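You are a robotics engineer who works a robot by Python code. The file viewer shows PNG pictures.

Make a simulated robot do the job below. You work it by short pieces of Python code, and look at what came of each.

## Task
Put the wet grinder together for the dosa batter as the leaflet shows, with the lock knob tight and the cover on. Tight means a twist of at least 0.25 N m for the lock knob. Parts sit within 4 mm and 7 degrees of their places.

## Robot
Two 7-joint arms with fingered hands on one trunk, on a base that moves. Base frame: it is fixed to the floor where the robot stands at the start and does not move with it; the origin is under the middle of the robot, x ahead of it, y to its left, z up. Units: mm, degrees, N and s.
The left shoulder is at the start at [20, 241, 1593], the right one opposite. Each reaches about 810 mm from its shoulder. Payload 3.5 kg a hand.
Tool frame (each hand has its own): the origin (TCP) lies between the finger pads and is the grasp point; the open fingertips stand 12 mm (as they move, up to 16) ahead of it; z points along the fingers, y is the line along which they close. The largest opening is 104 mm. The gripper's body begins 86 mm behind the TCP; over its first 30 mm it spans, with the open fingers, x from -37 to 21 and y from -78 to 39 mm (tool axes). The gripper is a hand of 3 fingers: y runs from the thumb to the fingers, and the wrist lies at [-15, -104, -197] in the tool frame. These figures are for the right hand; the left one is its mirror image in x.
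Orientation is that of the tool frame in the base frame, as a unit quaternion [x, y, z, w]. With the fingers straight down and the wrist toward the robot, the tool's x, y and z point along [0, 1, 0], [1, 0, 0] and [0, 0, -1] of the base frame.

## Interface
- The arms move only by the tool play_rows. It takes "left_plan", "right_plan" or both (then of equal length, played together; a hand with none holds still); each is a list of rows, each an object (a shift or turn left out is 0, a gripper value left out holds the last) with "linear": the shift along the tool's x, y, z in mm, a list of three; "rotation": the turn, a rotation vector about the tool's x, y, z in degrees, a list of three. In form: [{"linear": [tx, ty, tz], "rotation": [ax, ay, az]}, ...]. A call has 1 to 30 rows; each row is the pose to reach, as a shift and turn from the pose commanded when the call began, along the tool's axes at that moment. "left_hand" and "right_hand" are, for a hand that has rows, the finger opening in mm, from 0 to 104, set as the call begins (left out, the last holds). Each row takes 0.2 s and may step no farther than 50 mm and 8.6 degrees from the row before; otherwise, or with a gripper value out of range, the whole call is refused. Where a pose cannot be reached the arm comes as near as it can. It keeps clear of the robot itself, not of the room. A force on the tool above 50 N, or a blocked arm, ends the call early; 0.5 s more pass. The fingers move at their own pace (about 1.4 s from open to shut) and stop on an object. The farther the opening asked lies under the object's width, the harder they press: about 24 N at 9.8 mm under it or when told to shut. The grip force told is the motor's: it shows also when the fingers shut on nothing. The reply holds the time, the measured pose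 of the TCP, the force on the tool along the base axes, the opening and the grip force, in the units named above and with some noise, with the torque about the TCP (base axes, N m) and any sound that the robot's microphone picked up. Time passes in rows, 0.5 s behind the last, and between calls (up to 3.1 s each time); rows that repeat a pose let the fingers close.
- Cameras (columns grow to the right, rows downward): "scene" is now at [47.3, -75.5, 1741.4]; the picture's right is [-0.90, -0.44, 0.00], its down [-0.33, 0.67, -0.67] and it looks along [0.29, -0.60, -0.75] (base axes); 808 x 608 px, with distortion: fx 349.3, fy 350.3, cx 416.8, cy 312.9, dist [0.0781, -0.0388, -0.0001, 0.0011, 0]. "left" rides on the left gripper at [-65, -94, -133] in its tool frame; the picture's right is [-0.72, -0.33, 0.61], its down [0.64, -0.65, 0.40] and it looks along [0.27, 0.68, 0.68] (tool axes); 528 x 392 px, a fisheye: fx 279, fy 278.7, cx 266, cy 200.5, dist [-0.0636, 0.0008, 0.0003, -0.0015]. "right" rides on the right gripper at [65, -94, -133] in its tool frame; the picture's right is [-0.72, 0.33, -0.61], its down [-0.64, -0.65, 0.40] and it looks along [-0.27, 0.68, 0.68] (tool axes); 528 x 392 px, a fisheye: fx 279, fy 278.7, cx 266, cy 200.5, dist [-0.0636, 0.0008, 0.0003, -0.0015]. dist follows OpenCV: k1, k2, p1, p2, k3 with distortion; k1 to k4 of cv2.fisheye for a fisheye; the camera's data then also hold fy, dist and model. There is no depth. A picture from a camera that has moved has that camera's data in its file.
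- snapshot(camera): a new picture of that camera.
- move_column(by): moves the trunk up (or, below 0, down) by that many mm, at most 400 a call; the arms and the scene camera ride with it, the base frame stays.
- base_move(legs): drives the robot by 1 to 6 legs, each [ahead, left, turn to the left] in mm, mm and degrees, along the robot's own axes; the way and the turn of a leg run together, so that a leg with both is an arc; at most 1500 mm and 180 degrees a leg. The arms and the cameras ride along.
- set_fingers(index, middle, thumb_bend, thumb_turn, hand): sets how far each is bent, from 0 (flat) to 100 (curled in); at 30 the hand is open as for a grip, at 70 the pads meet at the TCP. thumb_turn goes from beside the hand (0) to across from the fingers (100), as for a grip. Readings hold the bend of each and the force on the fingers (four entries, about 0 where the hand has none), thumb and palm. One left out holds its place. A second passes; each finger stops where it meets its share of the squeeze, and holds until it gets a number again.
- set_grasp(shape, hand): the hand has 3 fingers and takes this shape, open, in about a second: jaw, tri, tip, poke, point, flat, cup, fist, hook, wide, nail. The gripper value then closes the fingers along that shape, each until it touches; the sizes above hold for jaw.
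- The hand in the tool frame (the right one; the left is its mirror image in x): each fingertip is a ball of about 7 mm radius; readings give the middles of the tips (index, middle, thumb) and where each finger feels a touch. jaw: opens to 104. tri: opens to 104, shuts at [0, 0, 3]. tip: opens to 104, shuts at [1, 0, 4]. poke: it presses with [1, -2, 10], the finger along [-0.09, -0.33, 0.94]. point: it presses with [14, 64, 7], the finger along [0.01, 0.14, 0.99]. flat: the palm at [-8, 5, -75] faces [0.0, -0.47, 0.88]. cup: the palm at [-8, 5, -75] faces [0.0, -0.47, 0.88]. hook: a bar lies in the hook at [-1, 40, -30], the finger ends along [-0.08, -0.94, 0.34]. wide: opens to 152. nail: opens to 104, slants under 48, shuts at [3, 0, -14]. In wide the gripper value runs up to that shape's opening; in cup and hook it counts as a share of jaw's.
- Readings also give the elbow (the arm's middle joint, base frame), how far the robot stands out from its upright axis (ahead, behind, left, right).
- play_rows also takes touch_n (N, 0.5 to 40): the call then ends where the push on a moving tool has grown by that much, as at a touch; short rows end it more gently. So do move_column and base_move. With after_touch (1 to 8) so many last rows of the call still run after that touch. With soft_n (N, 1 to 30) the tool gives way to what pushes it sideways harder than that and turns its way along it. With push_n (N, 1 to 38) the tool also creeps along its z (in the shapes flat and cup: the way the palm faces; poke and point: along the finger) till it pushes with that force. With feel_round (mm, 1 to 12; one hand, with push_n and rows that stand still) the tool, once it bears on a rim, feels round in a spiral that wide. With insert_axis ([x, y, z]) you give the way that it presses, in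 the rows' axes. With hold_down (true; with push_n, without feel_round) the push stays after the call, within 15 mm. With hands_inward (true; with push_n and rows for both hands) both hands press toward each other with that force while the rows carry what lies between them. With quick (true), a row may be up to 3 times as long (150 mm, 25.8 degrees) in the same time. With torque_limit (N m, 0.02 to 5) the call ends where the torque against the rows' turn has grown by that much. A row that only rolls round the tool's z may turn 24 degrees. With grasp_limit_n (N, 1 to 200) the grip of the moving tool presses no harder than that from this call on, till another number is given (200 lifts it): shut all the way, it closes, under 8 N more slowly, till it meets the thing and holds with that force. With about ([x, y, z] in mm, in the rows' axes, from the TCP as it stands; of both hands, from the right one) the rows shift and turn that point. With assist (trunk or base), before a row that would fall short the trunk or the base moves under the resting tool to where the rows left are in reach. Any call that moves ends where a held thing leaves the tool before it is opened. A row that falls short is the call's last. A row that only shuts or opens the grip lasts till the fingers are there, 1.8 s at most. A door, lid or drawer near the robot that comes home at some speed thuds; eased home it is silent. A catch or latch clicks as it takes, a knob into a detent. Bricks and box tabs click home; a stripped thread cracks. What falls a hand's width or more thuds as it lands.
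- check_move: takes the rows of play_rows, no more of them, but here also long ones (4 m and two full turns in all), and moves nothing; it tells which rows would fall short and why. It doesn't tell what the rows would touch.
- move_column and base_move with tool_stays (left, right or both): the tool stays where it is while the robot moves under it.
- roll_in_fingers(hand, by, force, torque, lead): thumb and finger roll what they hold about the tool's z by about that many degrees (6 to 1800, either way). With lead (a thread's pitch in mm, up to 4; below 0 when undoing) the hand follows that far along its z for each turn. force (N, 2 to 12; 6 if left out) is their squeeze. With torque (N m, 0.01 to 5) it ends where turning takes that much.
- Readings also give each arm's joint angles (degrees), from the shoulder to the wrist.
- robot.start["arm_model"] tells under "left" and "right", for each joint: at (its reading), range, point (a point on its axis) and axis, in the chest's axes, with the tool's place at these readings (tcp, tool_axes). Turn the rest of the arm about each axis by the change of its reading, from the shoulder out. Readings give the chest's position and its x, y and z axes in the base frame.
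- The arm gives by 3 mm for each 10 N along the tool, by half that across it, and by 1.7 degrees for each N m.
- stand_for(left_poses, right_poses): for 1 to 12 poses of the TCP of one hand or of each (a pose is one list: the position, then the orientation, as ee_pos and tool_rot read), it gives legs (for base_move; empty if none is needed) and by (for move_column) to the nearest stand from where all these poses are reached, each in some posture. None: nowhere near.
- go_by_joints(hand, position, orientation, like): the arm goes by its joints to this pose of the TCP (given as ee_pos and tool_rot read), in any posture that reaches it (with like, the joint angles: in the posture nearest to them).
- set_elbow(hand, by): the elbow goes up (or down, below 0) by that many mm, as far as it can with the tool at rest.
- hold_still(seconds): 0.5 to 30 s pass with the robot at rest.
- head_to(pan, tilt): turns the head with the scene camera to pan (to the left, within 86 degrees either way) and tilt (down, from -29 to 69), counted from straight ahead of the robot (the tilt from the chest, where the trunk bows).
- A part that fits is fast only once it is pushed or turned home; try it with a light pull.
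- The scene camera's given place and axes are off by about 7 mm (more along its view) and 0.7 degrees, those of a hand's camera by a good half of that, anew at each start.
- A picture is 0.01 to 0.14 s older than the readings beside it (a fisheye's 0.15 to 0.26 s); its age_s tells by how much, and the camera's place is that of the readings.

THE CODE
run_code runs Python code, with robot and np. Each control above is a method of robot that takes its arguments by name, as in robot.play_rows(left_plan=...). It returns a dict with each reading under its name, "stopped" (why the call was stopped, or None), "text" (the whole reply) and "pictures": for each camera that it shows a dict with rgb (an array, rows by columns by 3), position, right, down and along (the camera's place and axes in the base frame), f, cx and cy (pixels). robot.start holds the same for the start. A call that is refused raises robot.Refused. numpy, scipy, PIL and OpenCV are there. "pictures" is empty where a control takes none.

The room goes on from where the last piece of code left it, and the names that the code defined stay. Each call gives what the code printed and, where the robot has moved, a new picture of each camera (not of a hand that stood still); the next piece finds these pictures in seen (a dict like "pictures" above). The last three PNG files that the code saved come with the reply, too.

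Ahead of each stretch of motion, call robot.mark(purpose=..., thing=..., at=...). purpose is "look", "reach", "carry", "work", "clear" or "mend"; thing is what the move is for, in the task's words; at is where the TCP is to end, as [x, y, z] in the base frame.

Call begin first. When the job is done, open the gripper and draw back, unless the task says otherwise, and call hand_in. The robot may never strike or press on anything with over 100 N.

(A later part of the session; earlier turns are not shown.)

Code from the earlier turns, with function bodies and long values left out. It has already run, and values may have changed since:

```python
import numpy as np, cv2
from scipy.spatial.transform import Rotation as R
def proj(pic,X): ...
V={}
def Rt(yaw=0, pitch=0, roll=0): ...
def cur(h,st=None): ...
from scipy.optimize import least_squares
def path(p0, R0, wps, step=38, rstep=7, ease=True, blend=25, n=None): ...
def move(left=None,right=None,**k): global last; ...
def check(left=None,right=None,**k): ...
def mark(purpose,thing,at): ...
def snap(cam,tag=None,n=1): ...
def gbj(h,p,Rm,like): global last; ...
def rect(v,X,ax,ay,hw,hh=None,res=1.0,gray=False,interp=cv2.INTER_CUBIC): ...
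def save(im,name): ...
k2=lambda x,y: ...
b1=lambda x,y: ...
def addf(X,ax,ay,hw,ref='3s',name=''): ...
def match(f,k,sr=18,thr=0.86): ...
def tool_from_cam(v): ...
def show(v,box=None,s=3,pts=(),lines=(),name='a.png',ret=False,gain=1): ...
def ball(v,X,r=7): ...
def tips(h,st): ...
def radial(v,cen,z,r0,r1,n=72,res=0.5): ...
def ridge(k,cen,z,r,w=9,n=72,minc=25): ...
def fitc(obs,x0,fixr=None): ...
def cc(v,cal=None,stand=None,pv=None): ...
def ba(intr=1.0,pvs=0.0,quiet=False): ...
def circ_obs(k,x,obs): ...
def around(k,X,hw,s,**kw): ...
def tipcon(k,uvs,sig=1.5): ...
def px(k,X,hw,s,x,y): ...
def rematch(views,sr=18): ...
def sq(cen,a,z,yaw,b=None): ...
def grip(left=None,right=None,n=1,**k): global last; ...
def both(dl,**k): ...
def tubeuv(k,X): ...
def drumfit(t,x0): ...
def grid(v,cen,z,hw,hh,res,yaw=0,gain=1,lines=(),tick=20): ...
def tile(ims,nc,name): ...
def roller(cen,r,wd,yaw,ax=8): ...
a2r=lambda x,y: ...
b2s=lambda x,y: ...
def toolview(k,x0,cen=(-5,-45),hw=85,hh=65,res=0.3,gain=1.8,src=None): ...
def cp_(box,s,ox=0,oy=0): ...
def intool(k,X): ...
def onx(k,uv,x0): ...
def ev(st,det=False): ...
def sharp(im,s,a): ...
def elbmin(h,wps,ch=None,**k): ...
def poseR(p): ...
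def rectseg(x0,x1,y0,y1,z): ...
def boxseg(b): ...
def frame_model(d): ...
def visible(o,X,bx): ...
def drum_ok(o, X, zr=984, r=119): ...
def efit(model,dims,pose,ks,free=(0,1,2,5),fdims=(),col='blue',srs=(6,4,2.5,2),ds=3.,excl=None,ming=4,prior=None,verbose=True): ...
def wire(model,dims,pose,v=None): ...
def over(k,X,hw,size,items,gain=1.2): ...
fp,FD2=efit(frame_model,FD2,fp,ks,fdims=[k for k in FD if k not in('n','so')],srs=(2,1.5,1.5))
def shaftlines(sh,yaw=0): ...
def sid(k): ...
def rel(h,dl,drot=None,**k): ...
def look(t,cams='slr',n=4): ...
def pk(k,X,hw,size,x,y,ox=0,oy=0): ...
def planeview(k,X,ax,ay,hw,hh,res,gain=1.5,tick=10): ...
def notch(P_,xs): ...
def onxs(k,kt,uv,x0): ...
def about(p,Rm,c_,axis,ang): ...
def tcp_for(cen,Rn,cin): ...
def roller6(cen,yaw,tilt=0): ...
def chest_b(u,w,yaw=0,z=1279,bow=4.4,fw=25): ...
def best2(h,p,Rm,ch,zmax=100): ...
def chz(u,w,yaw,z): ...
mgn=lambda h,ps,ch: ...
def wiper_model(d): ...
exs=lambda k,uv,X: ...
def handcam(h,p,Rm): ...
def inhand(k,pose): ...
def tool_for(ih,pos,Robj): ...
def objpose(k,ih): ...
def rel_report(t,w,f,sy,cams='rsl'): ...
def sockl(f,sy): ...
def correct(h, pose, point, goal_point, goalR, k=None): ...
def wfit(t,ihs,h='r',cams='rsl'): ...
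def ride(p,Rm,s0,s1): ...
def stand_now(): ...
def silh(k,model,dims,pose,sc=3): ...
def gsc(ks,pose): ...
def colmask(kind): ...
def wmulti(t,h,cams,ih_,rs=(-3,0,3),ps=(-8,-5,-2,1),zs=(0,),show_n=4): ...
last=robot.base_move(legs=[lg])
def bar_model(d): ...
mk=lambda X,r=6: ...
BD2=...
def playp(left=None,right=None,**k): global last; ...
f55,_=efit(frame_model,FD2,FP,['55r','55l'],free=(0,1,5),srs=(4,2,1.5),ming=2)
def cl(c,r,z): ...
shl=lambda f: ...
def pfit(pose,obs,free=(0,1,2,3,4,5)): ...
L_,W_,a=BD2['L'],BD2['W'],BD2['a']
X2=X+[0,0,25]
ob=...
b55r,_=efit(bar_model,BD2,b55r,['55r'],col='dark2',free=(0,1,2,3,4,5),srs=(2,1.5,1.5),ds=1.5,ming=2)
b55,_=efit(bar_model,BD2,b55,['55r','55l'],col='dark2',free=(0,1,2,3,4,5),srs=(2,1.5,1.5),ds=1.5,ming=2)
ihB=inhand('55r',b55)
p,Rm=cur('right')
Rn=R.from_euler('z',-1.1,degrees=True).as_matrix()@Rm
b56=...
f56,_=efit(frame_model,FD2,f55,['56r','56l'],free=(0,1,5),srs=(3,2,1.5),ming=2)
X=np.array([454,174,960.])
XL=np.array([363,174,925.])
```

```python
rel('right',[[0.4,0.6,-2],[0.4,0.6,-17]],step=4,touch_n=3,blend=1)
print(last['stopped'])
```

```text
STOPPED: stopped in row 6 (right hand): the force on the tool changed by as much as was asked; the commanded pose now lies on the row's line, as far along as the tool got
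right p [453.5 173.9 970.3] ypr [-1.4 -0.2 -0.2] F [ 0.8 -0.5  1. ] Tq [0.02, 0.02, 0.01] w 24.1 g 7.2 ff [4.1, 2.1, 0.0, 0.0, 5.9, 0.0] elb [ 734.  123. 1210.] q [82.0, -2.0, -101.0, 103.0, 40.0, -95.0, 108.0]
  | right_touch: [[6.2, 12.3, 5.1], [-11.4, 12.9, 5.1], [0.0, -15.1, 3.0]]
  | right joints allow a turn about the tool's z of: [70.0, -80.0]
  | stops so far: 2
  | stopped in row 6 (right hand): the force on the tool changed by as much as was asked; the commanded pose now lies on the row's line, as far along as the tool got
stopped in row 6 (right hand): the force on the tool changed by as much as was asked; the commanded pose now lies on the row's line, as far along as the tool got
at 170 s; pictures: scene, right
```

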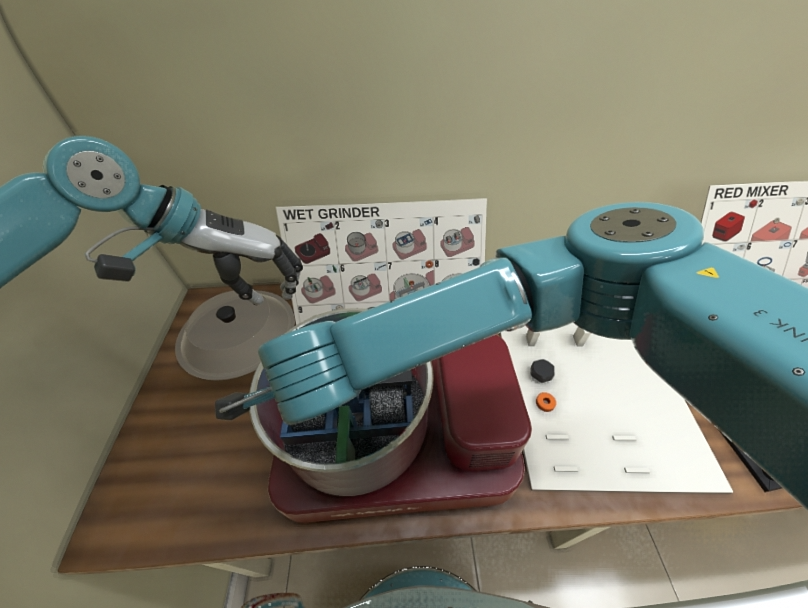

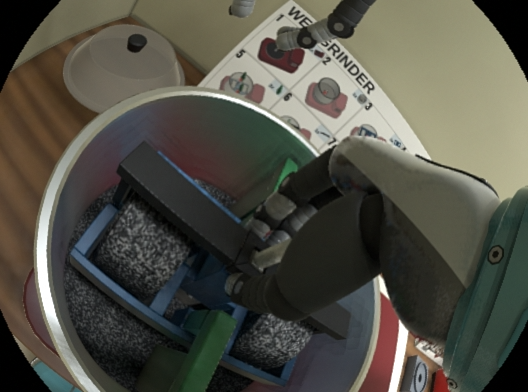

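```python
look('57',n=8)
print(tool_from_cam(V['57r'])[0])
b57,_=efit(bar_model,BD2,objpose('57r',inhand('56r',b56)),['57r','57l','57s'],col='dark2',free=(0,1,2,3,4,5),srs=(2.5,2,1.5,1.5),ds=1.5,ming=2);print(inhand('57r',b57)[0])
X=np.array([454,174,965.])
tile([over('57r',X,50,600,[(bar_model,BD2,b57),[],shl(f56)],gain=2.2),over('57l',X,40,600,[(bar_model,BD2,b57),[],shl(f56)],gain=2),over('57r',XL,35,600,[(bar_model,BD2,b57)],gain=2.2),over('57r',X,50,600,[],gain=2.2),over('57l',X,40,600,[],gain=2),over('57l',XL,35,600,[],gain=2.2)],3,'a.png')
Xw=np.array([814,203,772.]);Xk=np.array([825.4,266.3,782])
tile([over(k,Xw,hw,400,[],gain=1.3) for k,hw in [('52r',22),('46r',18),('49l',20),('57s',16)]]+[over(k,Xk,hw,400,[],gain=1.8) for k,hw in [('53r',48),('46r',22),('49l',25),('57s',18)]],4,'b.png')
```

```text
[452.8 175.6 969.7]
pose [455.12, 174.25, 971.42, -0.76, 1.03, -0.81] {'57r': (492, 0.4), '57l': (416, 0.39), '57s': (186, 0.36)} {}
[-2.4 -1.3 -1.7]
at 170 s; pictures: a.png, b.png
```

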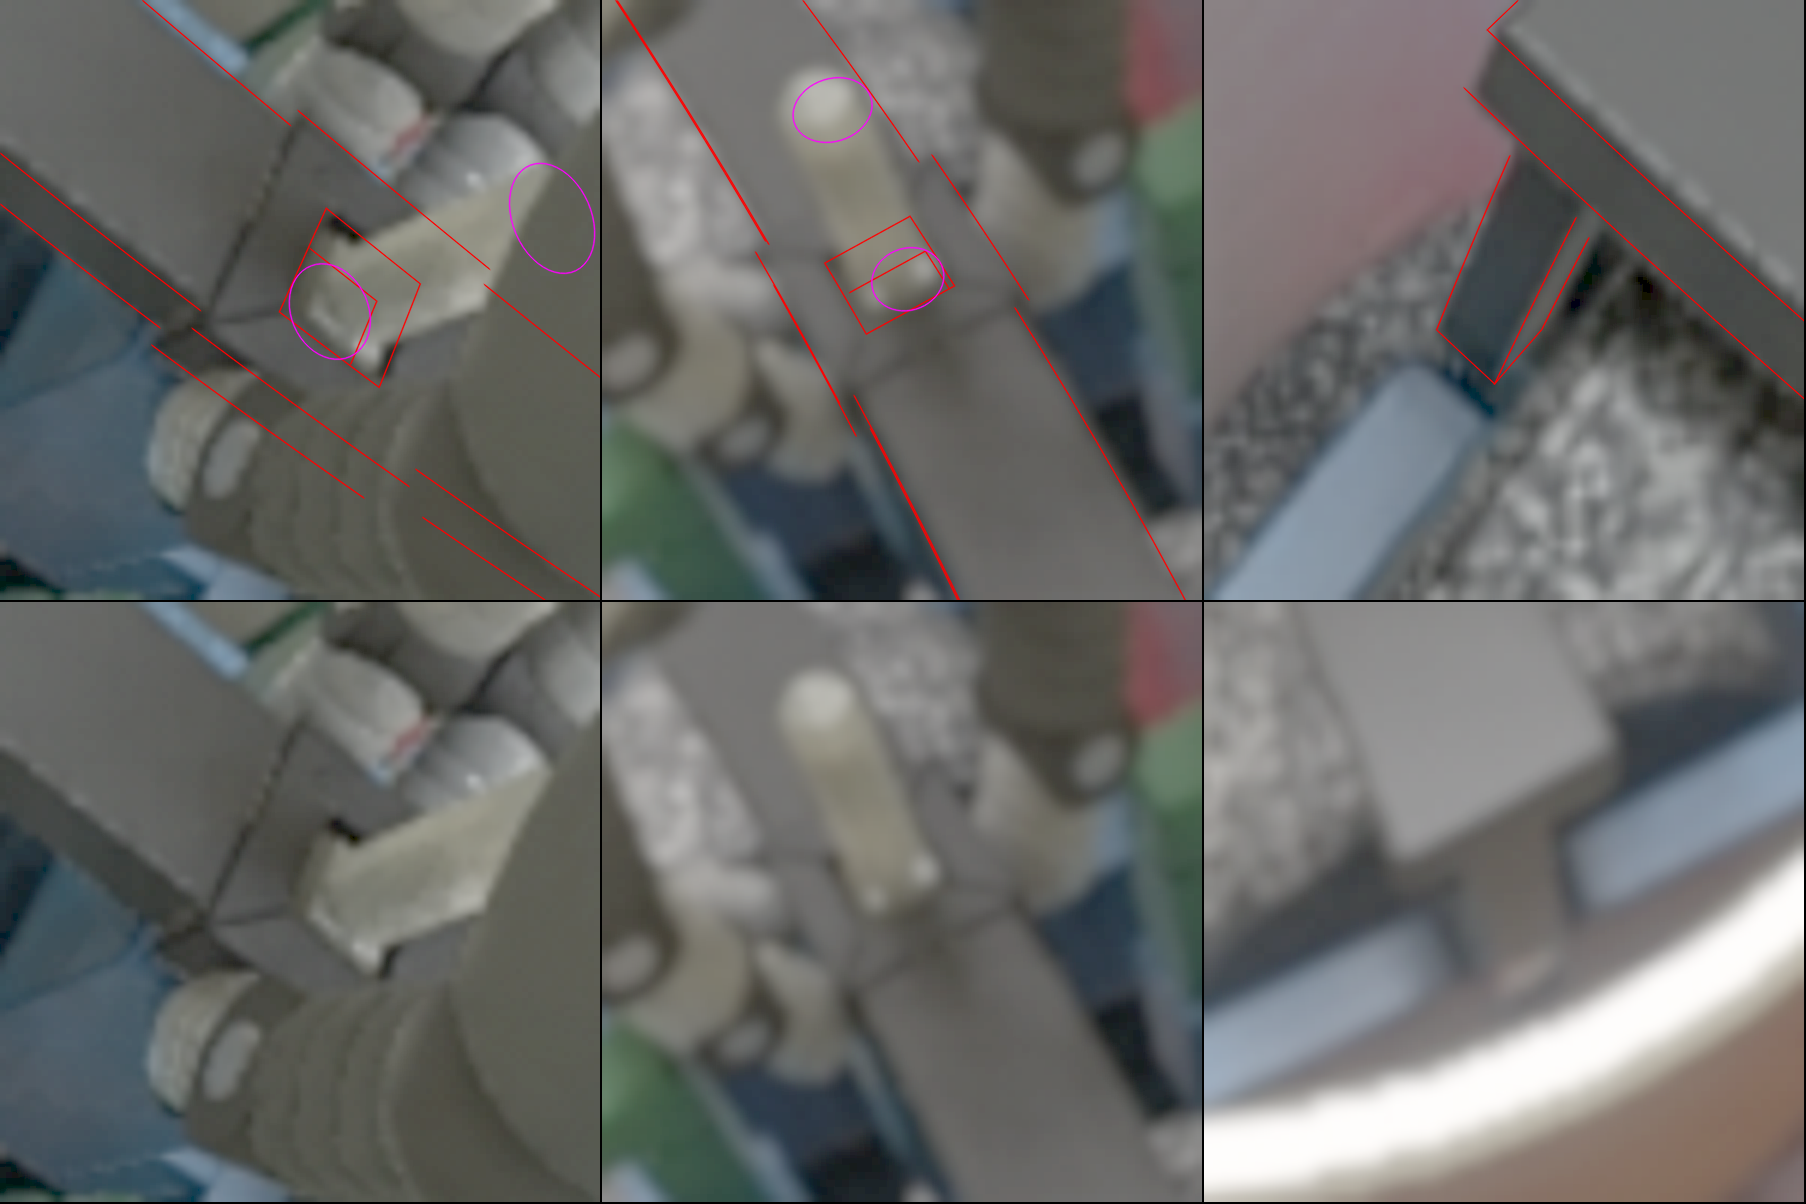

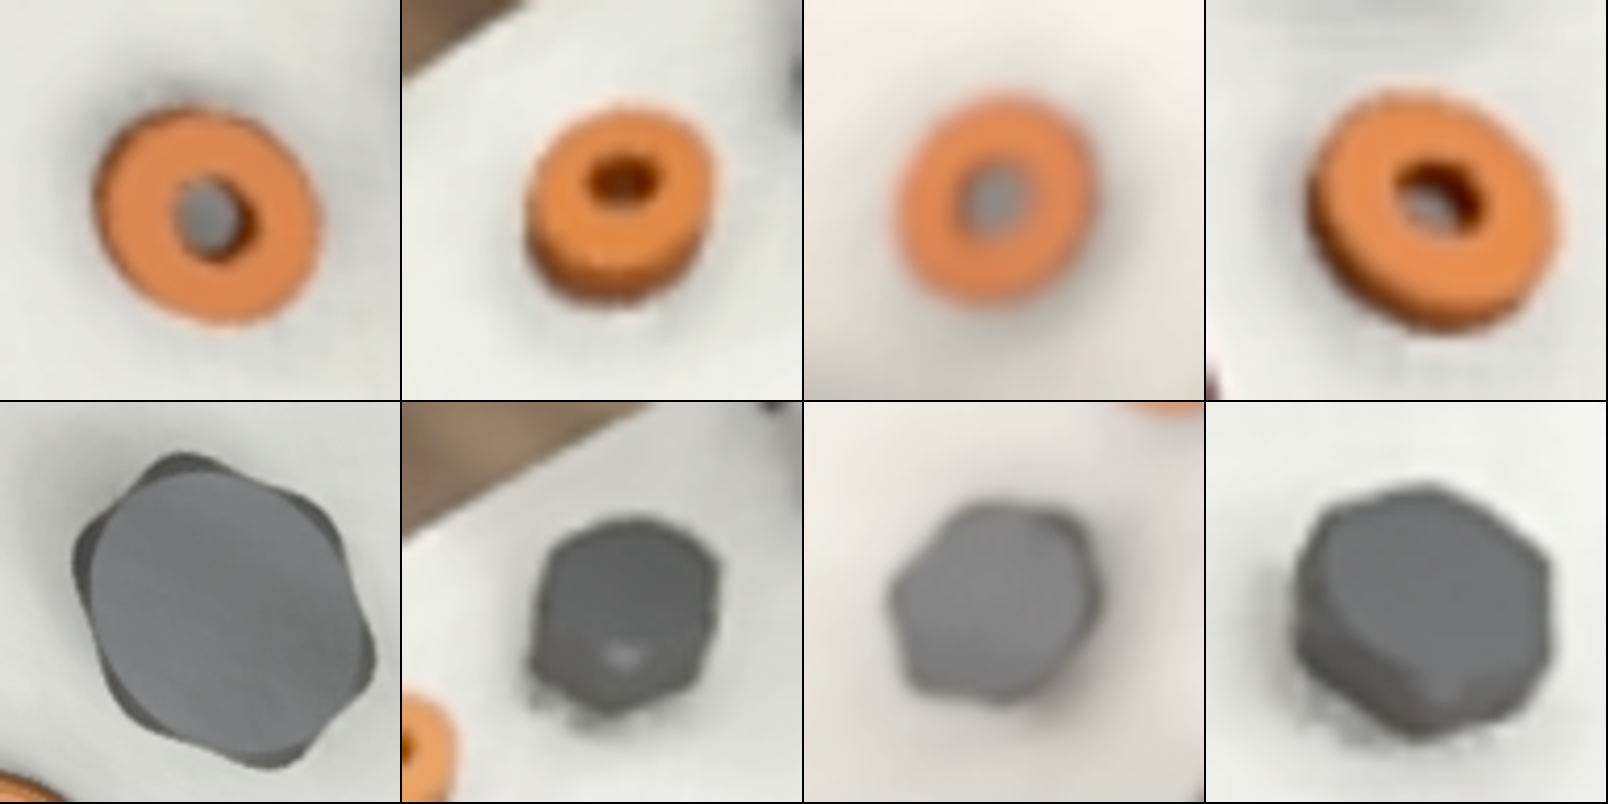

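```python
def polyseg(r,z,n=36,f=None):
    a=np.linspace(0,2*np.pi,n+1);rr=r if f is None else f(a);P_=np.stack([rr*np.cos(a),rr*np.sin(a),np.full(n+1,z)],1);return [(P_[i],P_[i+1]) for i in range(n)]
NOB=np.zeros((0,2,3))
def wash_model(d): return np.array(polyseg(d['r'],0)+polyseg(d['a'],0,18)+polyseg(d['r'],-d['t'])),NOB
def wash_ex(pose,d):
    def f(k,uv,X):
        Xl=(X-pose[:3])@poseR(pose);o=poseR(pose).T@(cc(k)['position']-pose[:3]);fac=(Xl[:,:2]*(o[:2]-Xl[:,:2])).sum(1)>0
        outer=np.linalg.norm(Xl[:,:2],axis=1)>10;low=Xl[:,2]<-d['t']/2
        return (low&~fac)|(~low&outer&fac)
    return f
WSD=dict(r=15.5,a=5.7,t=8)
kw=['52r','45s','46r','46s','49l','49s','57s','52s']
ws=np.array([814.5,202,773,0,0,0.])
for i in range(2): ws,WSD=efit(wash_model,WSD,ws,kw,col='orange',free=(0,1,2),fdims=('r','a','t'),srs=(3,2,1.5),ds=1,excl=wash_ex(ws,WSD))
def wl(model,d,p): return [np.array(s)@poseR(p).T+p[:3] for s in model(d)[0]]
ims=[over(k,Xw,hw,400,[wl(wash_model,WSD,ws)],gain=1.3) for k,hw in [('52r',22),('46r',18),('49l',20),('57s',16)]]
ims+=[planeview(k,np.array([826,266,z_]),np.array([1,0,0.]),np.array([0,1,0.]),40,40,0.2,gain=2) for k,z_ in [('53r',784),('52r',784),('49l',784),('46l',784)]]
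tile(ims,4,'a.png')
print([k for k in V if k[-1] in 'lr'])
```

```text
pose [814.5, 201.95, 778.37, 0.0, 0.0, 0.0] {'52r': (144, 0.13), '45s': (144, 0.12), '46r': (144, 0.46), '46s': (144, 0.07), '49l': (142, 0.6), '49s': (144, 0.09), '57s': (144, 0.08), '52s': (144, 0.07)} {'r': 18.0, 'a': 6.7, 't': 10.4}
pose [814.5, 201.95, 778.37, 0.0, 0.0, 0.0] {'52r': (144, 0.12), '45s': (144, 0.12), '46r': (144, 0.46), '46s': (144, 0.07), '49l': (142, 0.59), '49s': (144, 0.09), '57s': (144, 0.08), '52s': (144, 0.07)} {'r': 18.0, 'a': 6.7, 't': 10.4}
['0r', '0l', '1r', '1l', '2l', '2r', '3l', '4r', '5l', '5r', '6l', '6r', '7l', '7r', '8l', '8r', '9l', '9r', '10l', '10r', '11l', '11r', '12l', '12r', '13l', '13r', '14l', '14r', '15l', '15r', '16l', '16r', '17r', '18r', '19l', '19r', '20l', '20r', '21l', '21r', '22l', '22r', '23l', '23r', '24r', '25l', '25r', '26l', '26r', '27l', '27r', '28l', '28r', '29l', '29r', '30l', '30r', '31l', '31r', '32l', '33l', '34l', '35l', '35r', '36r', '37l', '37r', '38l', '38r', '39l', '39r', '40l', '40r', '41l', '41r', '42l', '42r', '43l', '43r', '44l', '44r', '45l', '45r', '46l', '46r', '47l', '48l', '49l', '49r', '50l', '50r', '51l', '51r', '52l', '52r', '53l', '53r', '54r', '55l', '55r', '56l', '56r', '57l', '57r']
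at 170 s; pictures: a.png
```

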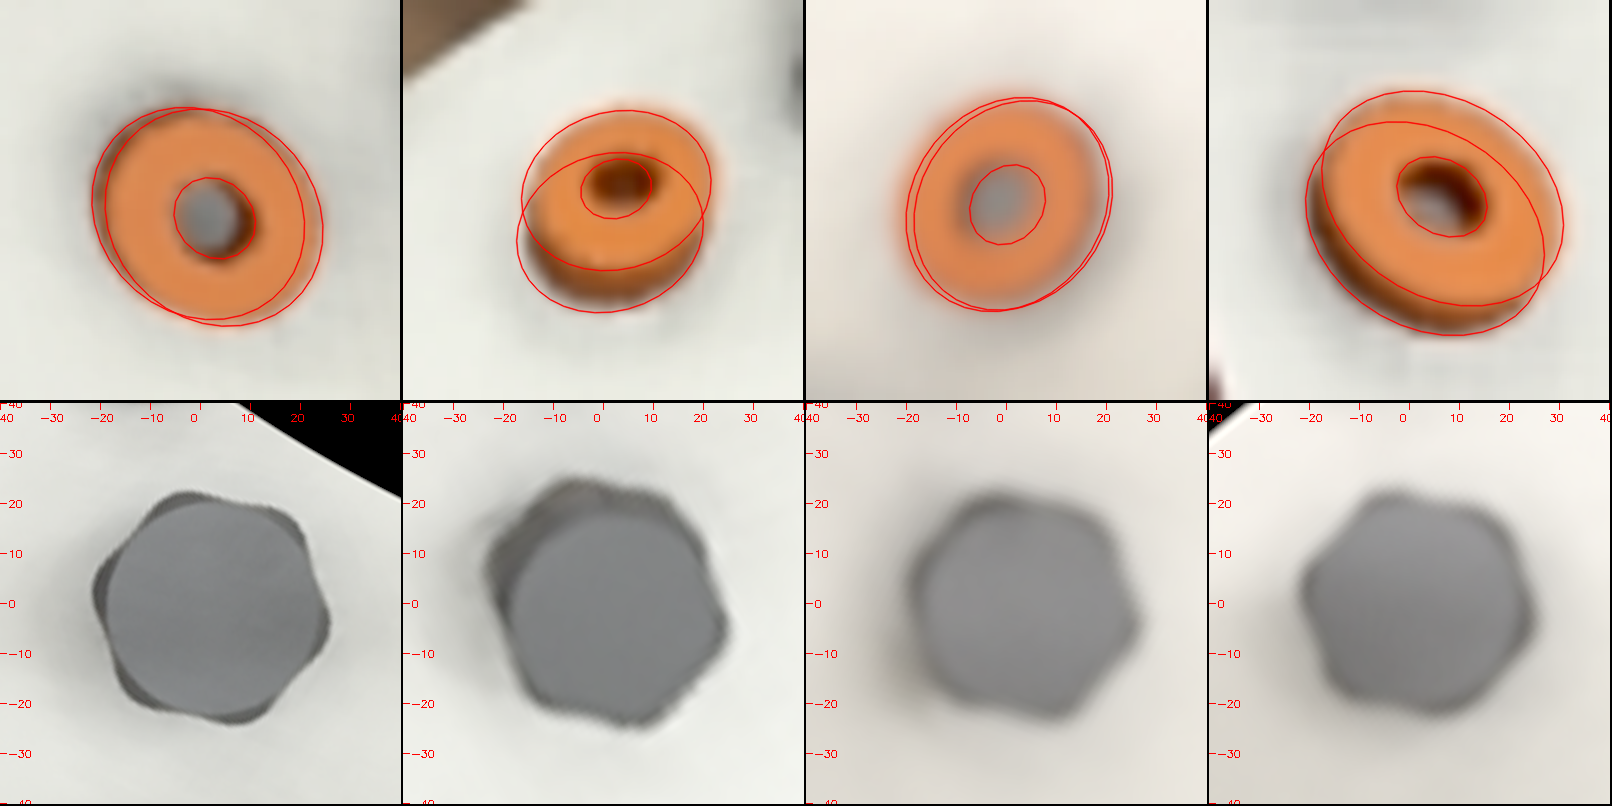

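```python
p,Rm=cur('right');Rg=Rt(60)
gws=ws[:3]+Rg@[2.5,0,0]+[0,0,1.2];print(gws)
Rp=[cur('right')]*2+path(p,Rm,[(p+[0,0,62],Rm),([640,190,1035],Rt(30)),([795,200,985],Rt(55)),(gws+[0,0,100],Rg),(gws+[0,0,45],Rg)],step=40)
playp(right=Rp,dry=True)
mark('reach','orange washer',gws+[0,0,45])
playp(right=Rp+Rp[-1:],right_hand=36)
```

```text
[813.2 199.8 779.6]
18 every row is in reach
right fingertips at the last pose, as now bent (base frame): [[228.0, -1019.0, 820.0], [232.0, -1035.0, 820.0], [192.0, -1033.0, 822.0]]
right p [812.5 199.8 823. ] ypr [59.6  0.1 -0.1] F [-0.1  0.1 -0.4] Tq [0.02, -0.03, 0.03] w 34.8 g 0.0 ff [0.0, 0.0, 0.0, 0.0, 0.0, 0.0] elb [1028.  -20. 1200.] q [69.0, 62.0, -108.0, 93.0, 109.0, -20.0, -51.0]
  | right joints allow a turn about the tool's z of: [0.0, -150.0]
  | stops so far: 2
at 175 s; pictures: scene, right
```

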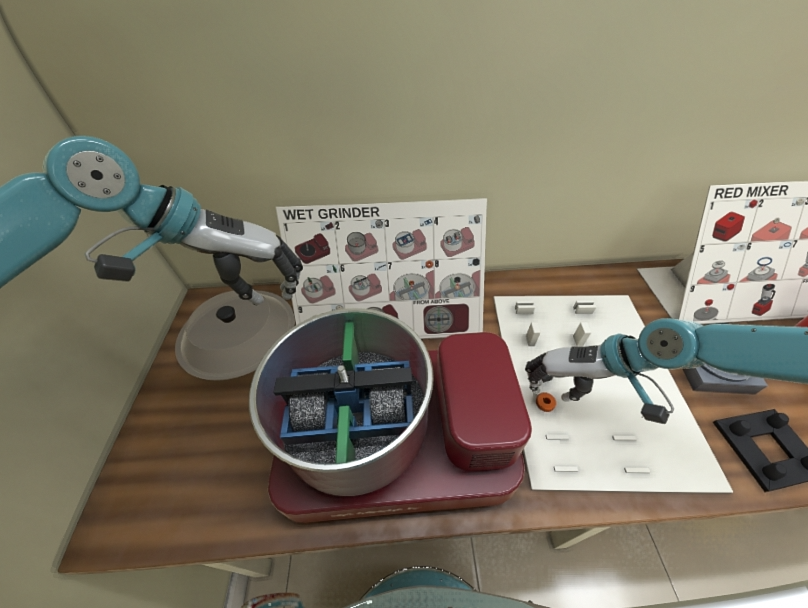

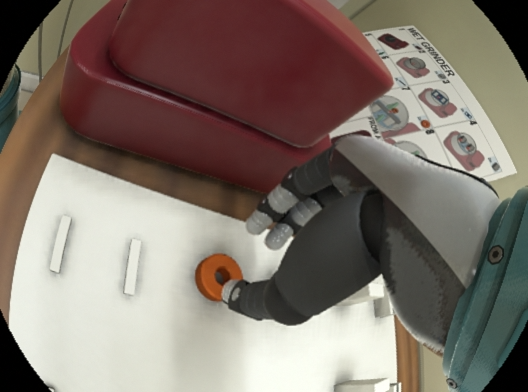

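```python
look('58',n=6)
print(tool_from_cam(V['58r'])[0])
ws2,_=efit(wash_model,WSD,ws,['58r','58s','52r'],col='orange',free=(0,1,2),srs=(3,2,1.5),ds=1,excl=wash_ex(ws,WSD))
ws3,_=efit(wash_model,WSD,ws,['58r'],col='orange',free=(0,1),srs=(3,2,1.5),ds=1,excl=wash_ex(ws,WSD))
ws4,_=efit(wash_model,WSD,ws,['58r','52r'],col='orange',free=(0,1,2),fdims=('r','t','a'),srs=(3,2,1.5),ds=1,excl=wash_ex(ws,WSD))
b58,_=efit(bar_model,BD2,b57,['58l','58s'],col='dark2',free=(0,1,2,3,4,5),srs=(2.5,2,1.5,1.5),ds=1.5,ming=2)
p,Rm=cur('right')
for yw_ in (60,52,45): check(right=[(gws,Rt(yw_))])
tile([over('58r',ws[:3],40,500,[wl(wash_model,WSD,ws2)],gain=1.3),over('58l',b58[:3],90,500,[(bar_model,BD2,b58)],gain=1.6)],2,'a.png')
```

```text
[812.1 199.5 824.1]
pose [814.39, 202.14, 778.77, 0.0, 0.0, 0.0] {'58r': (122, 0.27), '58s': (144, 0.2), '52r': (144, 0.16)} {}
pose [814.47, 202.69, 778.37, 0.0, 0.0, 0.0] {'58r': (118, 0.13)} {}
pose [814.52, 202.13, 779.1, 0.0, 0.0, 0.0] {'58r': (120, 0.16), '52r': (144, 0.23)} {'r': 17.9, 't': 10.4, 'a': 6.9}
pose [455.02, 174.36, 968.26, -0.45, 1.22, 0.17] {'58l': (470, 0.4), '58s': (579, 0.35)} {}
3 rows: every row is in reach
right fingertips at the last pose, as now bent (base frame): [[235.0, -1017.0, 776.0], [238.0, -1034.0, 776.0], [187.0, -1034.0, 777.0]]
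3 rows: every row is in reach
right fingertips at the last pose, as now bent (base frame): [[236.0, -1021.0, 776.0], [237.0, -1038.0, 776.0], [187.0, -1031.0, 777.0]]
4 rows: every row is in reach
right fingertips at the last pose, as now bent (base frame): [[237.0, -1024.0, 776.0], [236.0, -1041.0, 776.0], [187.0, -1028.0, 777.0]]
at 175 s; pictures: scene, a.png
```

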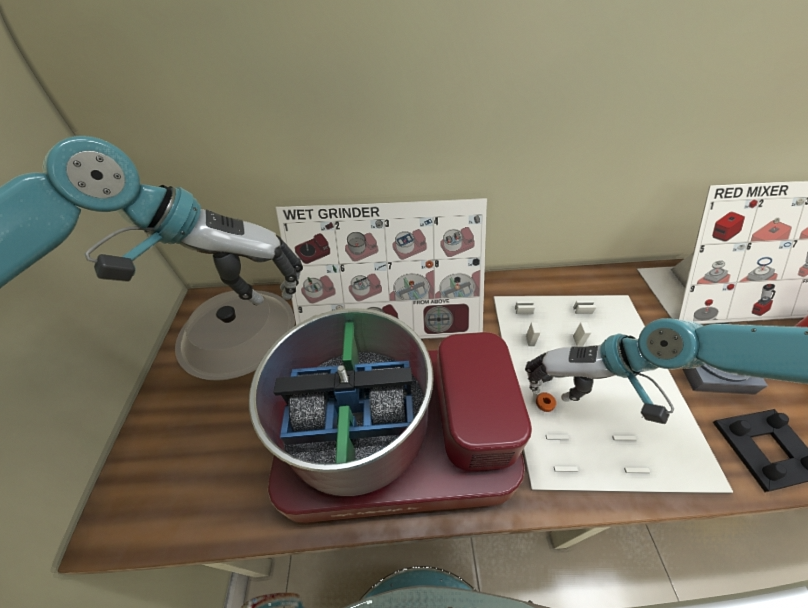

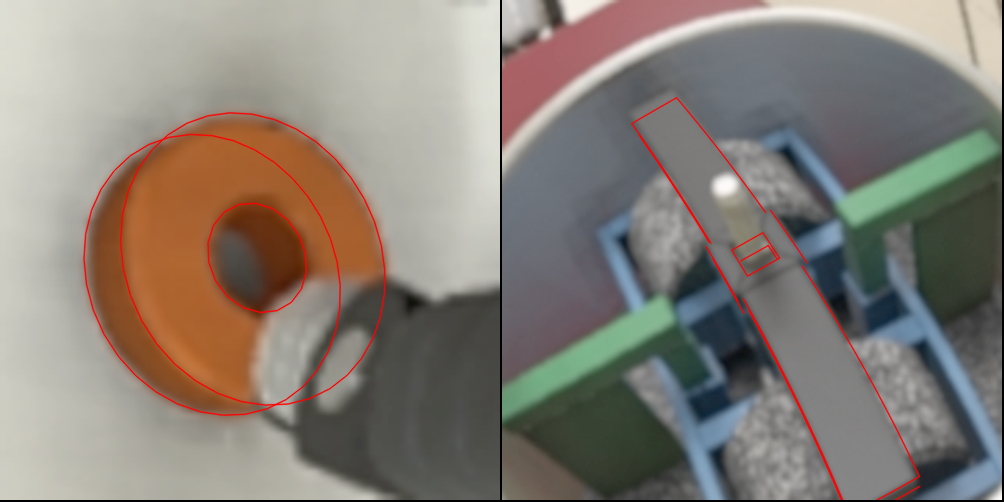

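```python
def goto_true(h,k,wps,**kw):
    # waypoints in true coordinates, using the noise-free pose of picture k as the present pose
    pc=tool_from_cam(V[k])[0];p=cur(h)[0]
    return move(**{h:[(np.array(q,float)-pc+p,Rm) for q,Rm in wps]},**kw)
Rg=Rt(54);gws=np.array([814.4,202.3,780.5])+Rg@[2.5,0,0]
mark('reach','orange washer',gws)
goto_true('right','58r',[(gws,Rg)],step=13,right_hand=54,hold=1)
print(last['right_fingertips'])
look('59','r',n=4);print(tool_from_cam(V['59r'])[0])
ws5,_=efit(wash_model,WSD,ws2,['59r'],col='orange',free=(0,1),srs=(3,2,1.5),ds=1,excl=wash_ex(ws,WSD));print(inhand('59r',ws5)[0])
```

```text
right p [813.7 199.5 780.4] ypr [54.4  0.2 -0. ] F [-0.1 -0.3  0.2] Tq [-0.01, 0.02, 0.0] w 52.3 g 0.1 ff [0.1, 0.1, 0.0, 0.0, 0.0, 0.0] elb [1012.  -18. 1171.] q [62.0, 57.0, -106.0, 86.0, 110.0, -14.0, -51.0]
  | right joints allow a turn about the tool's z of: [0.0, -140.0]
  | stops so far: 2
[[6.2, 34.1, 3.4], [-10.8, 34.1, 3.5], [-0.2, -35.1, 3.5]]
[814.1 199.8 779.7]
pose [815.23, 201.15, 778.77, 0.0, 0.0, 0.0] {'59r': (59, 0.59)} {}
[-1.8 -0.1  1. ]
at 176 s; pictures: scene, right
```

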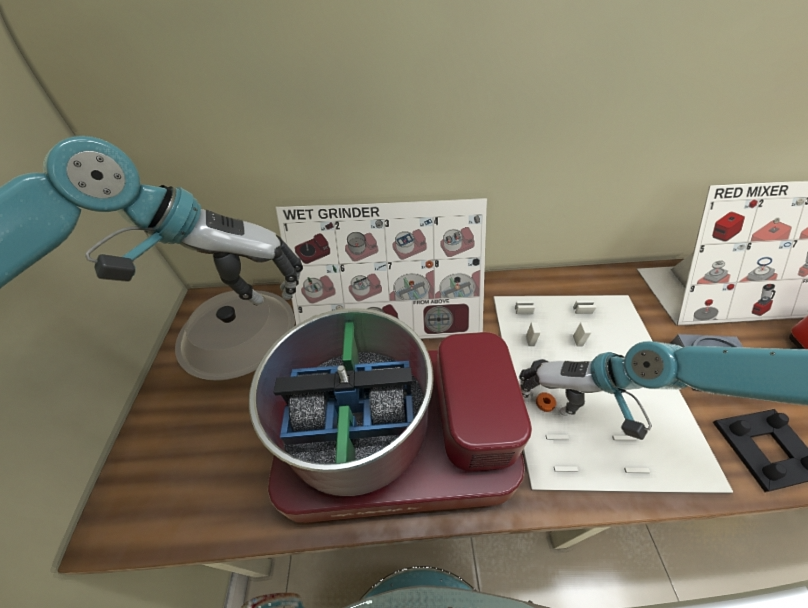

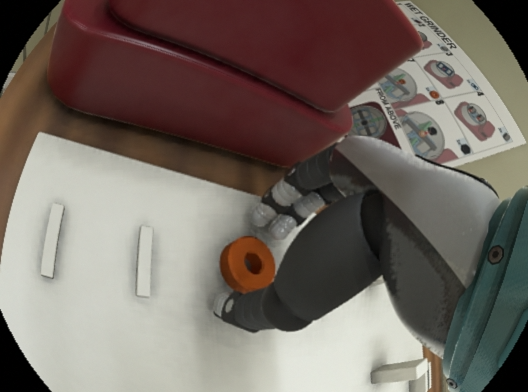

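```python
grip(right=27,n=4)
print(last['right_fingertips'])
```

```text
right p [813.6 199.5 780.2] ypr [54.4  0.2 -0. ] F [ 0.4 -0.2  1.1] Tq [0.0, 0.05, 0.0] w 29.6 g 8.2 ff [6.6, 2.4, 0.1, 0.0, 7.1, 0.0] elb [1012.  -18. 1171.] q [62.0, 57.0, -106.0, 86.0, 110.0, -14.0, -51.0]
  | left_mean force: [-0.05, -0.02, -0.01]
  | right_mean force: [-0.07, 0.22, 0.72]
  | right_touch: [[4.6, 17.5, 6.1], [-9.8, 16.8, 4.8], [-0.8, -15.1, 3.2]]
  | right joints allow a turn about the tool's z of: [0.0, -140.0]
  | stops so far: 2
[[6.0, 21.8, 4.0], [-11.0, 23.1, 4.5], [0.0, -22.2, 3.1]]
at 178 s; pictures: scene, right
```

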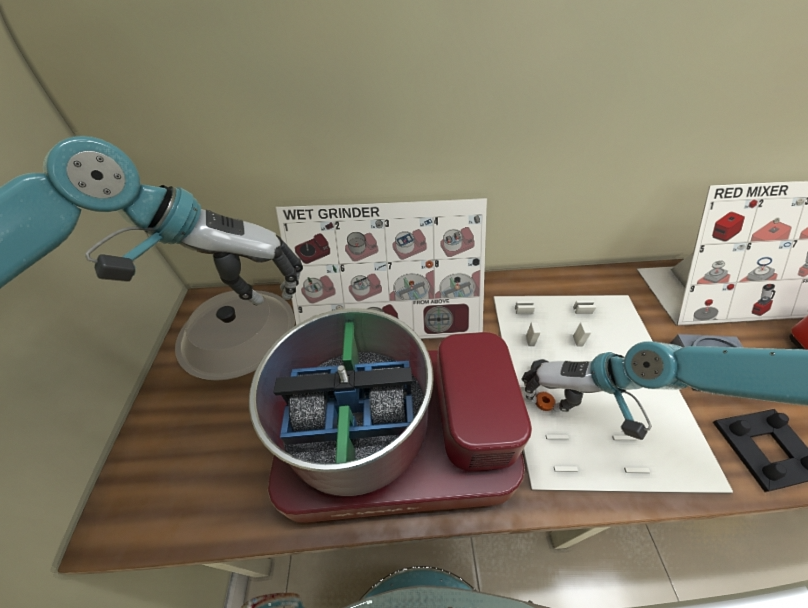

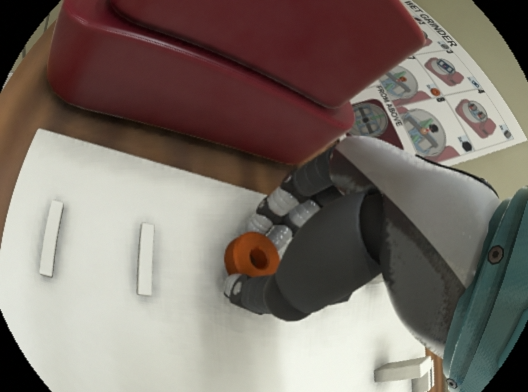

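```python
look('60','r',n=4)
ws6,_=efit(wash_model,WSD,ws5,['60r'],col='orange',free=(0,1),srs=(4,3,2,1.5),ds=1,excl=wash_ex(ws5,WSD));ihW=inhand('60r',ws6);print(ihW[0])
p,Rm=cur('right');Rg=Rt(54)
pt=np.array([454.6,173.6,1018.5])-Rg@ihW[0];print(pt)
wps=[(p+[-5,0,165],Rg),([720,192,1015],Rg),(pt+[25,2,16],Rg),(pt,Rg)]
check(right=wps)
mark('carry','orange washer',pt)
goto_true('right','60r',wps,step=38,hold=1)
```

```text
pose [814.54, 202.79, 778.77, 0.0, 0.0, 0.0] {'60r': (99, 0.2)} {}
[-2.8  1.2  0.7]
[ 454.   170.6 1019.2]
16 rows: every row is in reach
right fingertips at the last pose, as now bent (base frame): [[481.0, -758.0, 1014.0], [484.0, -775.0, 1014.0], [438.0, -769.0, 1015.0]]
right p [ 453.   171.5 1018.4] ypr [53.8 -0.3  0.3] F [-0.1  0.2  0.7] Tq [-0.01, 0.01, 0.01] w 30.9 g 6.8 ff [2.4, 2.1, 0.0, 0.0, 4.4, 0.1] elb [ 818.  127. 1275.] q [95.0, 14.0, -103.0, 111.0, 56.0, -53.0, 56.0]
  | right_touch: [[5.4, 15.8, 4.3], [-9.9, 17.0, 3.3], [-0.1, -16.5, 3.1]]
  | right joints allow a turn about the tool's z of: [130.0, -140.0]
  | stops so far: 2
at 182 s; pictures: scene, right
```

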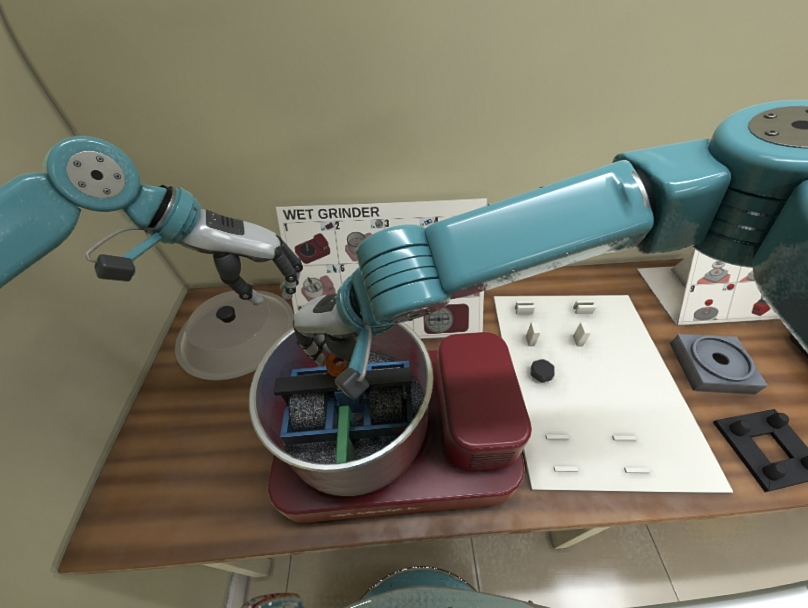

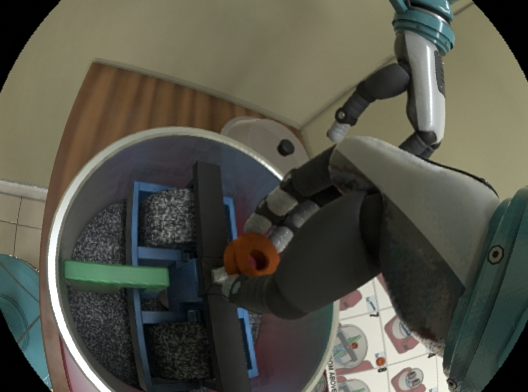

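```python
look('61',n=8)
print(tool_from_cam(V['61r'])[0])
w_=objpose('61r',ihW)
for i in range(2): w_,_=efit(wash_model,WSD,w_,['61r','61l','61s'],col='orange',free=(0,1,2,3,4),srs=(3,2,1.5),ds=1,excl=wash_ex(w_,WSD),ming=2)
w61=w_;print(inhand('61r',w61)[0])
bS=np.array([454.8,174,970,0,0.5,-0.2])
for k in ['61r','61l','61s']:
    a_,_=efit(wash_model,WSD,w61,[k],col='orange',free=(0,1),srs=(2,1.5),ds=1,excl=wash_ex(w61,WSD),ming=2,verbose=False)
    c_,_=efit(frame_model,FD2,f56,[k],free=(0,1,5),srs=(3,2,1.5),ming=2,verbose=False);d_,_=efit(bar_model,BD2,bS,[k],col='dark2',free=(0,1,5),srs=(3,2,1.5),ds=1.5,ming=2,verbose=False);print(k,a_[:3],c_[:2],d_[:2])
X=np.array([454.5,173.6,1000])
tile([over(k,X,hw,600,it,gain=2) for it in ([wl(wash_model,WSD,w61),[],shl([454.5,173.6])],[]) for k,hw in [('61r',50),('61l',40),('61s',25)]],3,'a.png')
```

```text
[ 452.6  173.7 1017.9]
pose [453.96, 175.84, 1017.31, 0.35, 1.27, -0.57] {'61r': (100, 0.19), '61l': (60, 0.5), '61s': (73, 0.37)} {}
pose [453.96, 175.77, 1017.39, 0.53, 0.99, -0.57] {'61r': (100, 0.2), '61l': (56, 0.4), '61s': (71, 0.4)} {}
[-2.5  0.1  0.5]
61r [ 454.   175.8 1017.4] [454.5 173.2] [454.7 174.5]
61l [ 453.8  176.1 1017.4] [454.5 173.8] [455.  174.6]
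61s [ 453.7  174.8 1017.4] [454.1 171.7] [454.3 173.4]
at 182 s; pictures: a.png
```

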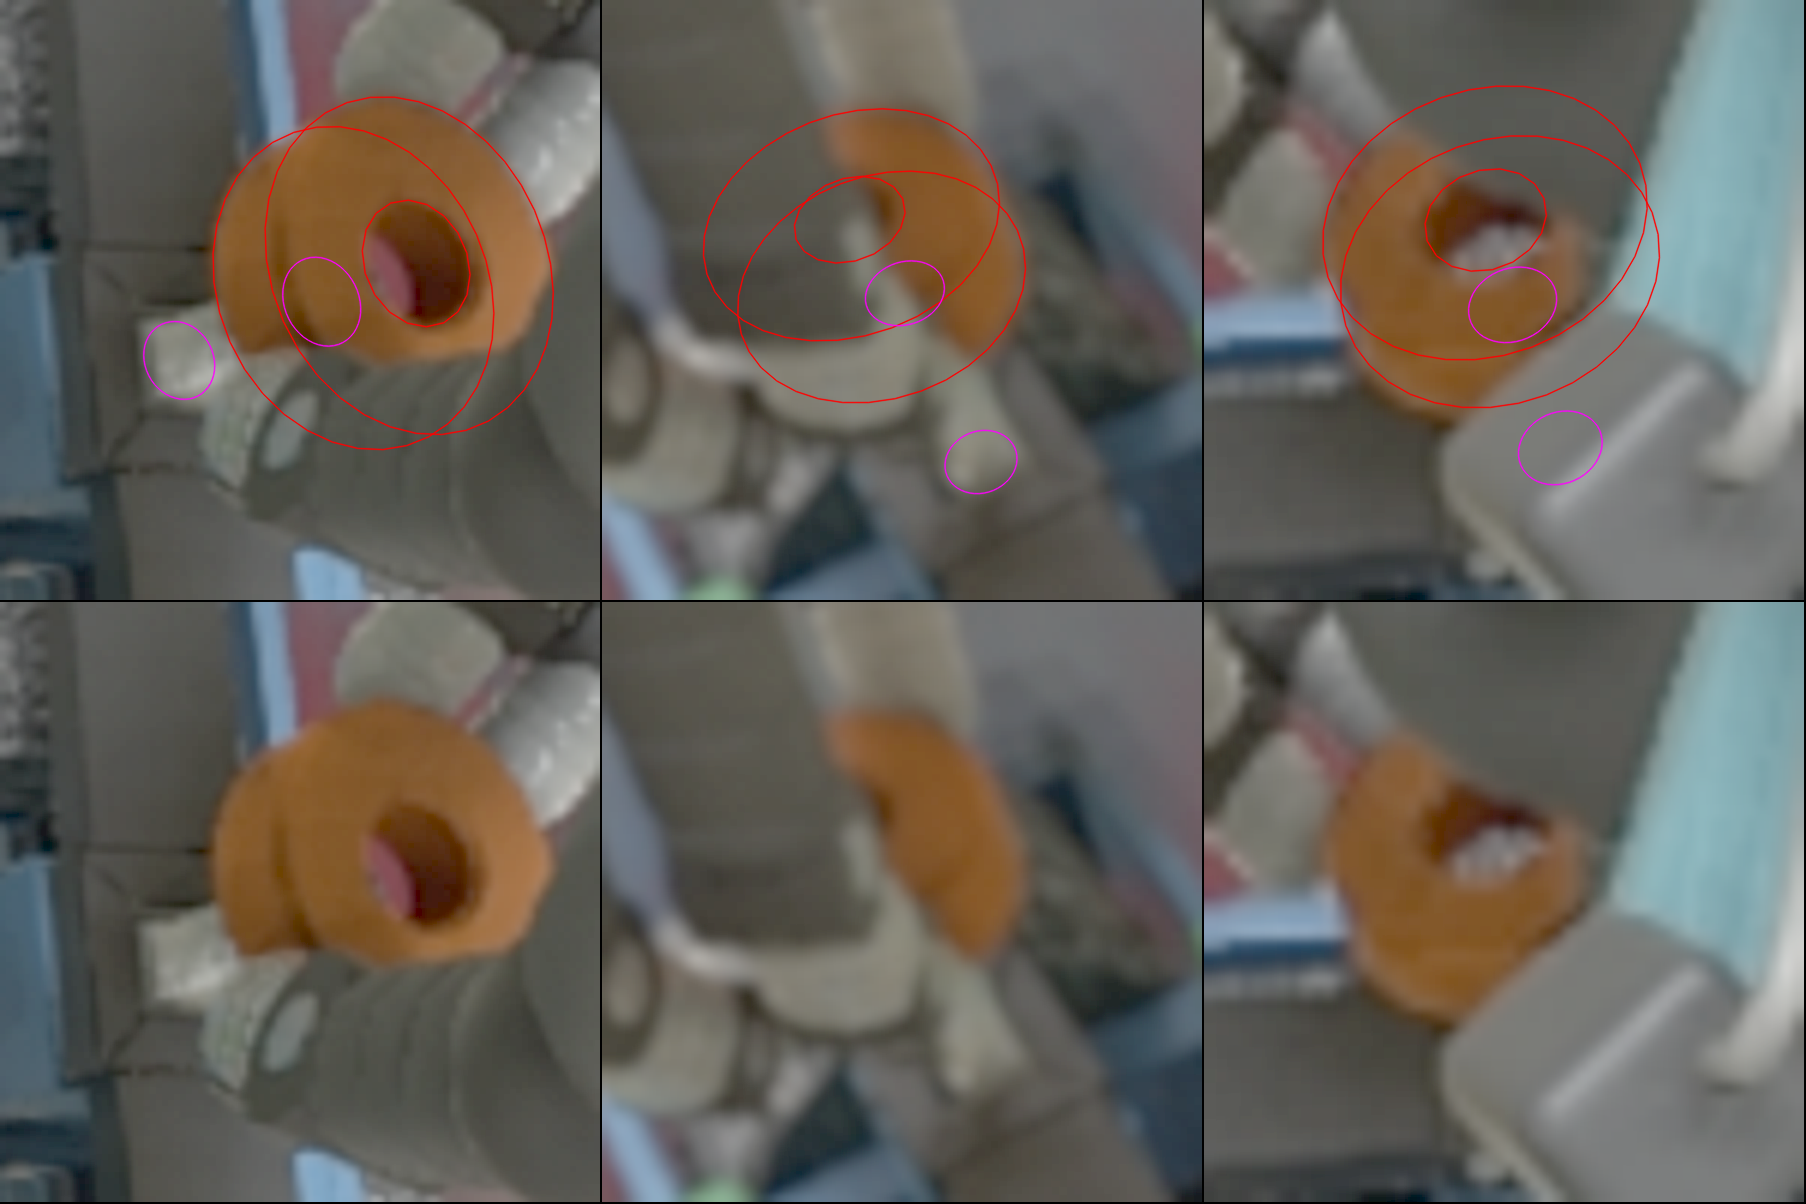

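```python
mark('carry','orange washer',[453.2,171.8,981])
rel('right',[[0.6,-1.9,-2],[0.6,-1.9,-40]],step=5,touch_n=2.5,blend=1)
print(last['stopped'])
```

```text
STOPPED: stopped in row 10 (right hand): the force on the tool changed by as much as was asked; the commanded pose now lies on the row's line, as far along as the tool got
right p [451.8 169.5 985. ] ypr [53.9 -0.3  0.3] F [-0.8  1.2  1.4] Tq [-0.04, 0.01, -0.02] w 30.1 g 6.2 ff [3.1, 2.9, 0.1, 0.0, 5.3, 0.1] elb [ 817.  125. 1252.] q [91.0, 14.0, -105.0, 109.0, 50.0, -52.0, 57.0]
  | right_touch: [[4.2, 15.8, 3.9], [-10.3, 17.2, 3.7], [-0.5, -17.1, 3.5]]
  | right joints allow a turn about the tool's z of: [130.0, -130.0]
  | stops so far: 2
  | stopped in row 10 (right hand): the force on the tool changed by as much as was asked; the commanded pose now lies on the row's line, as far along as the tool got
stopped in row 10 (right hand): the force on the tool changed by as much as was asked; the commanded pose now lies on the row's line, as far along as the tool got
at 184 s; pictures: scene, right
```

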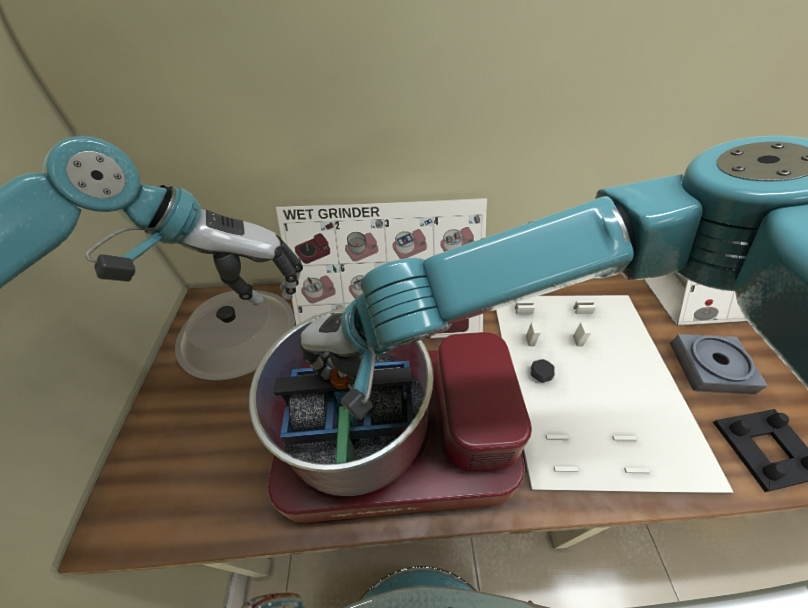

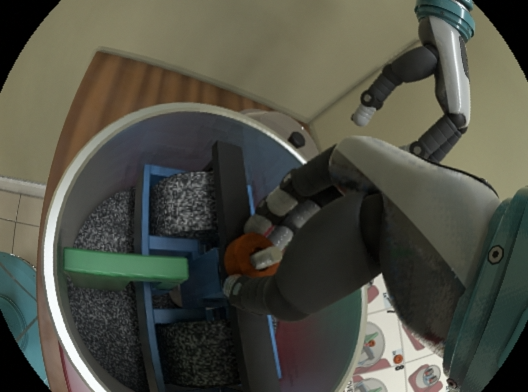

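```python
look('62',n=8)
print(tool_from_cam(V['62r'])[0])
w_=objpose('62r',inhand('61r',w61));print(w_)
for i in range(2): w_,_=efit(wash_model,WSD,w_,['62r','62l','62s'],col='orange',free=(0,1,2,3,4),srs=(3,2,1.5),ds=1,excl=wash_ex(w_,WSD),ming=2)
w62=w_;print(inhand('62r',w62)[0])
b62,_=efit(bar_model,BD2,bS,['62r','62l','62s'],col='dark2',free=(0,1,2,3,4,5),srs=(3,2,1.5),ds=1.5,ming=2)
b61,_=efit(bar_model,BD2,bS,['61r','61l','61s','57r'],col='dark2',free=(0,1,2,3,4,5),srs=(3,2,1.5),ds=1.5,ming=2)
X=np.array([454.5,173.6,978])
tile([over(k,X,hw,600,it,gain=2) for it in ([wl(wash_model,WSD,w62),(bar_model,BD2,b62),shl([454.5,173.6])],[]) for k,hw in [('62r',55),('62l',40),('62s',25)]],3,'a.png')
```

```text
[452.4 171.7 985.4]
[453.8 173.8 984.9   0.7   1.1  -0.6]
pose [454.11, 173.92, 985.61, -0.82, -0.12, -0.58] {'62r': (73, 0.25), '62l': (47, 0.19), '62s': (68, 0.58)} {}
pose [454.35, 173.99, 985.55, -2.19, 1.77, -0.58] {'62r': (75, 0.34), '62l': (49, 0.32), '62s': (67, 0.67)} {}
[-3.  -0.2 -0.2]
pose [454.76, 174.12, 970.17, -0.56, 0.41, 0.05] {'62r': (433, 0.43), '62l': (352, 0.67), '62s': (495, 0.41)} {}
pose [454.82, 174.43, 970.33, -0.77, 0.55, 0.04] {'61r': (492, 0.48), '61l': (375, 0.47), '61s': (494, 0.48), '57r': (367, 0.55)} {}
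at 184 s; pictures: a.png
```

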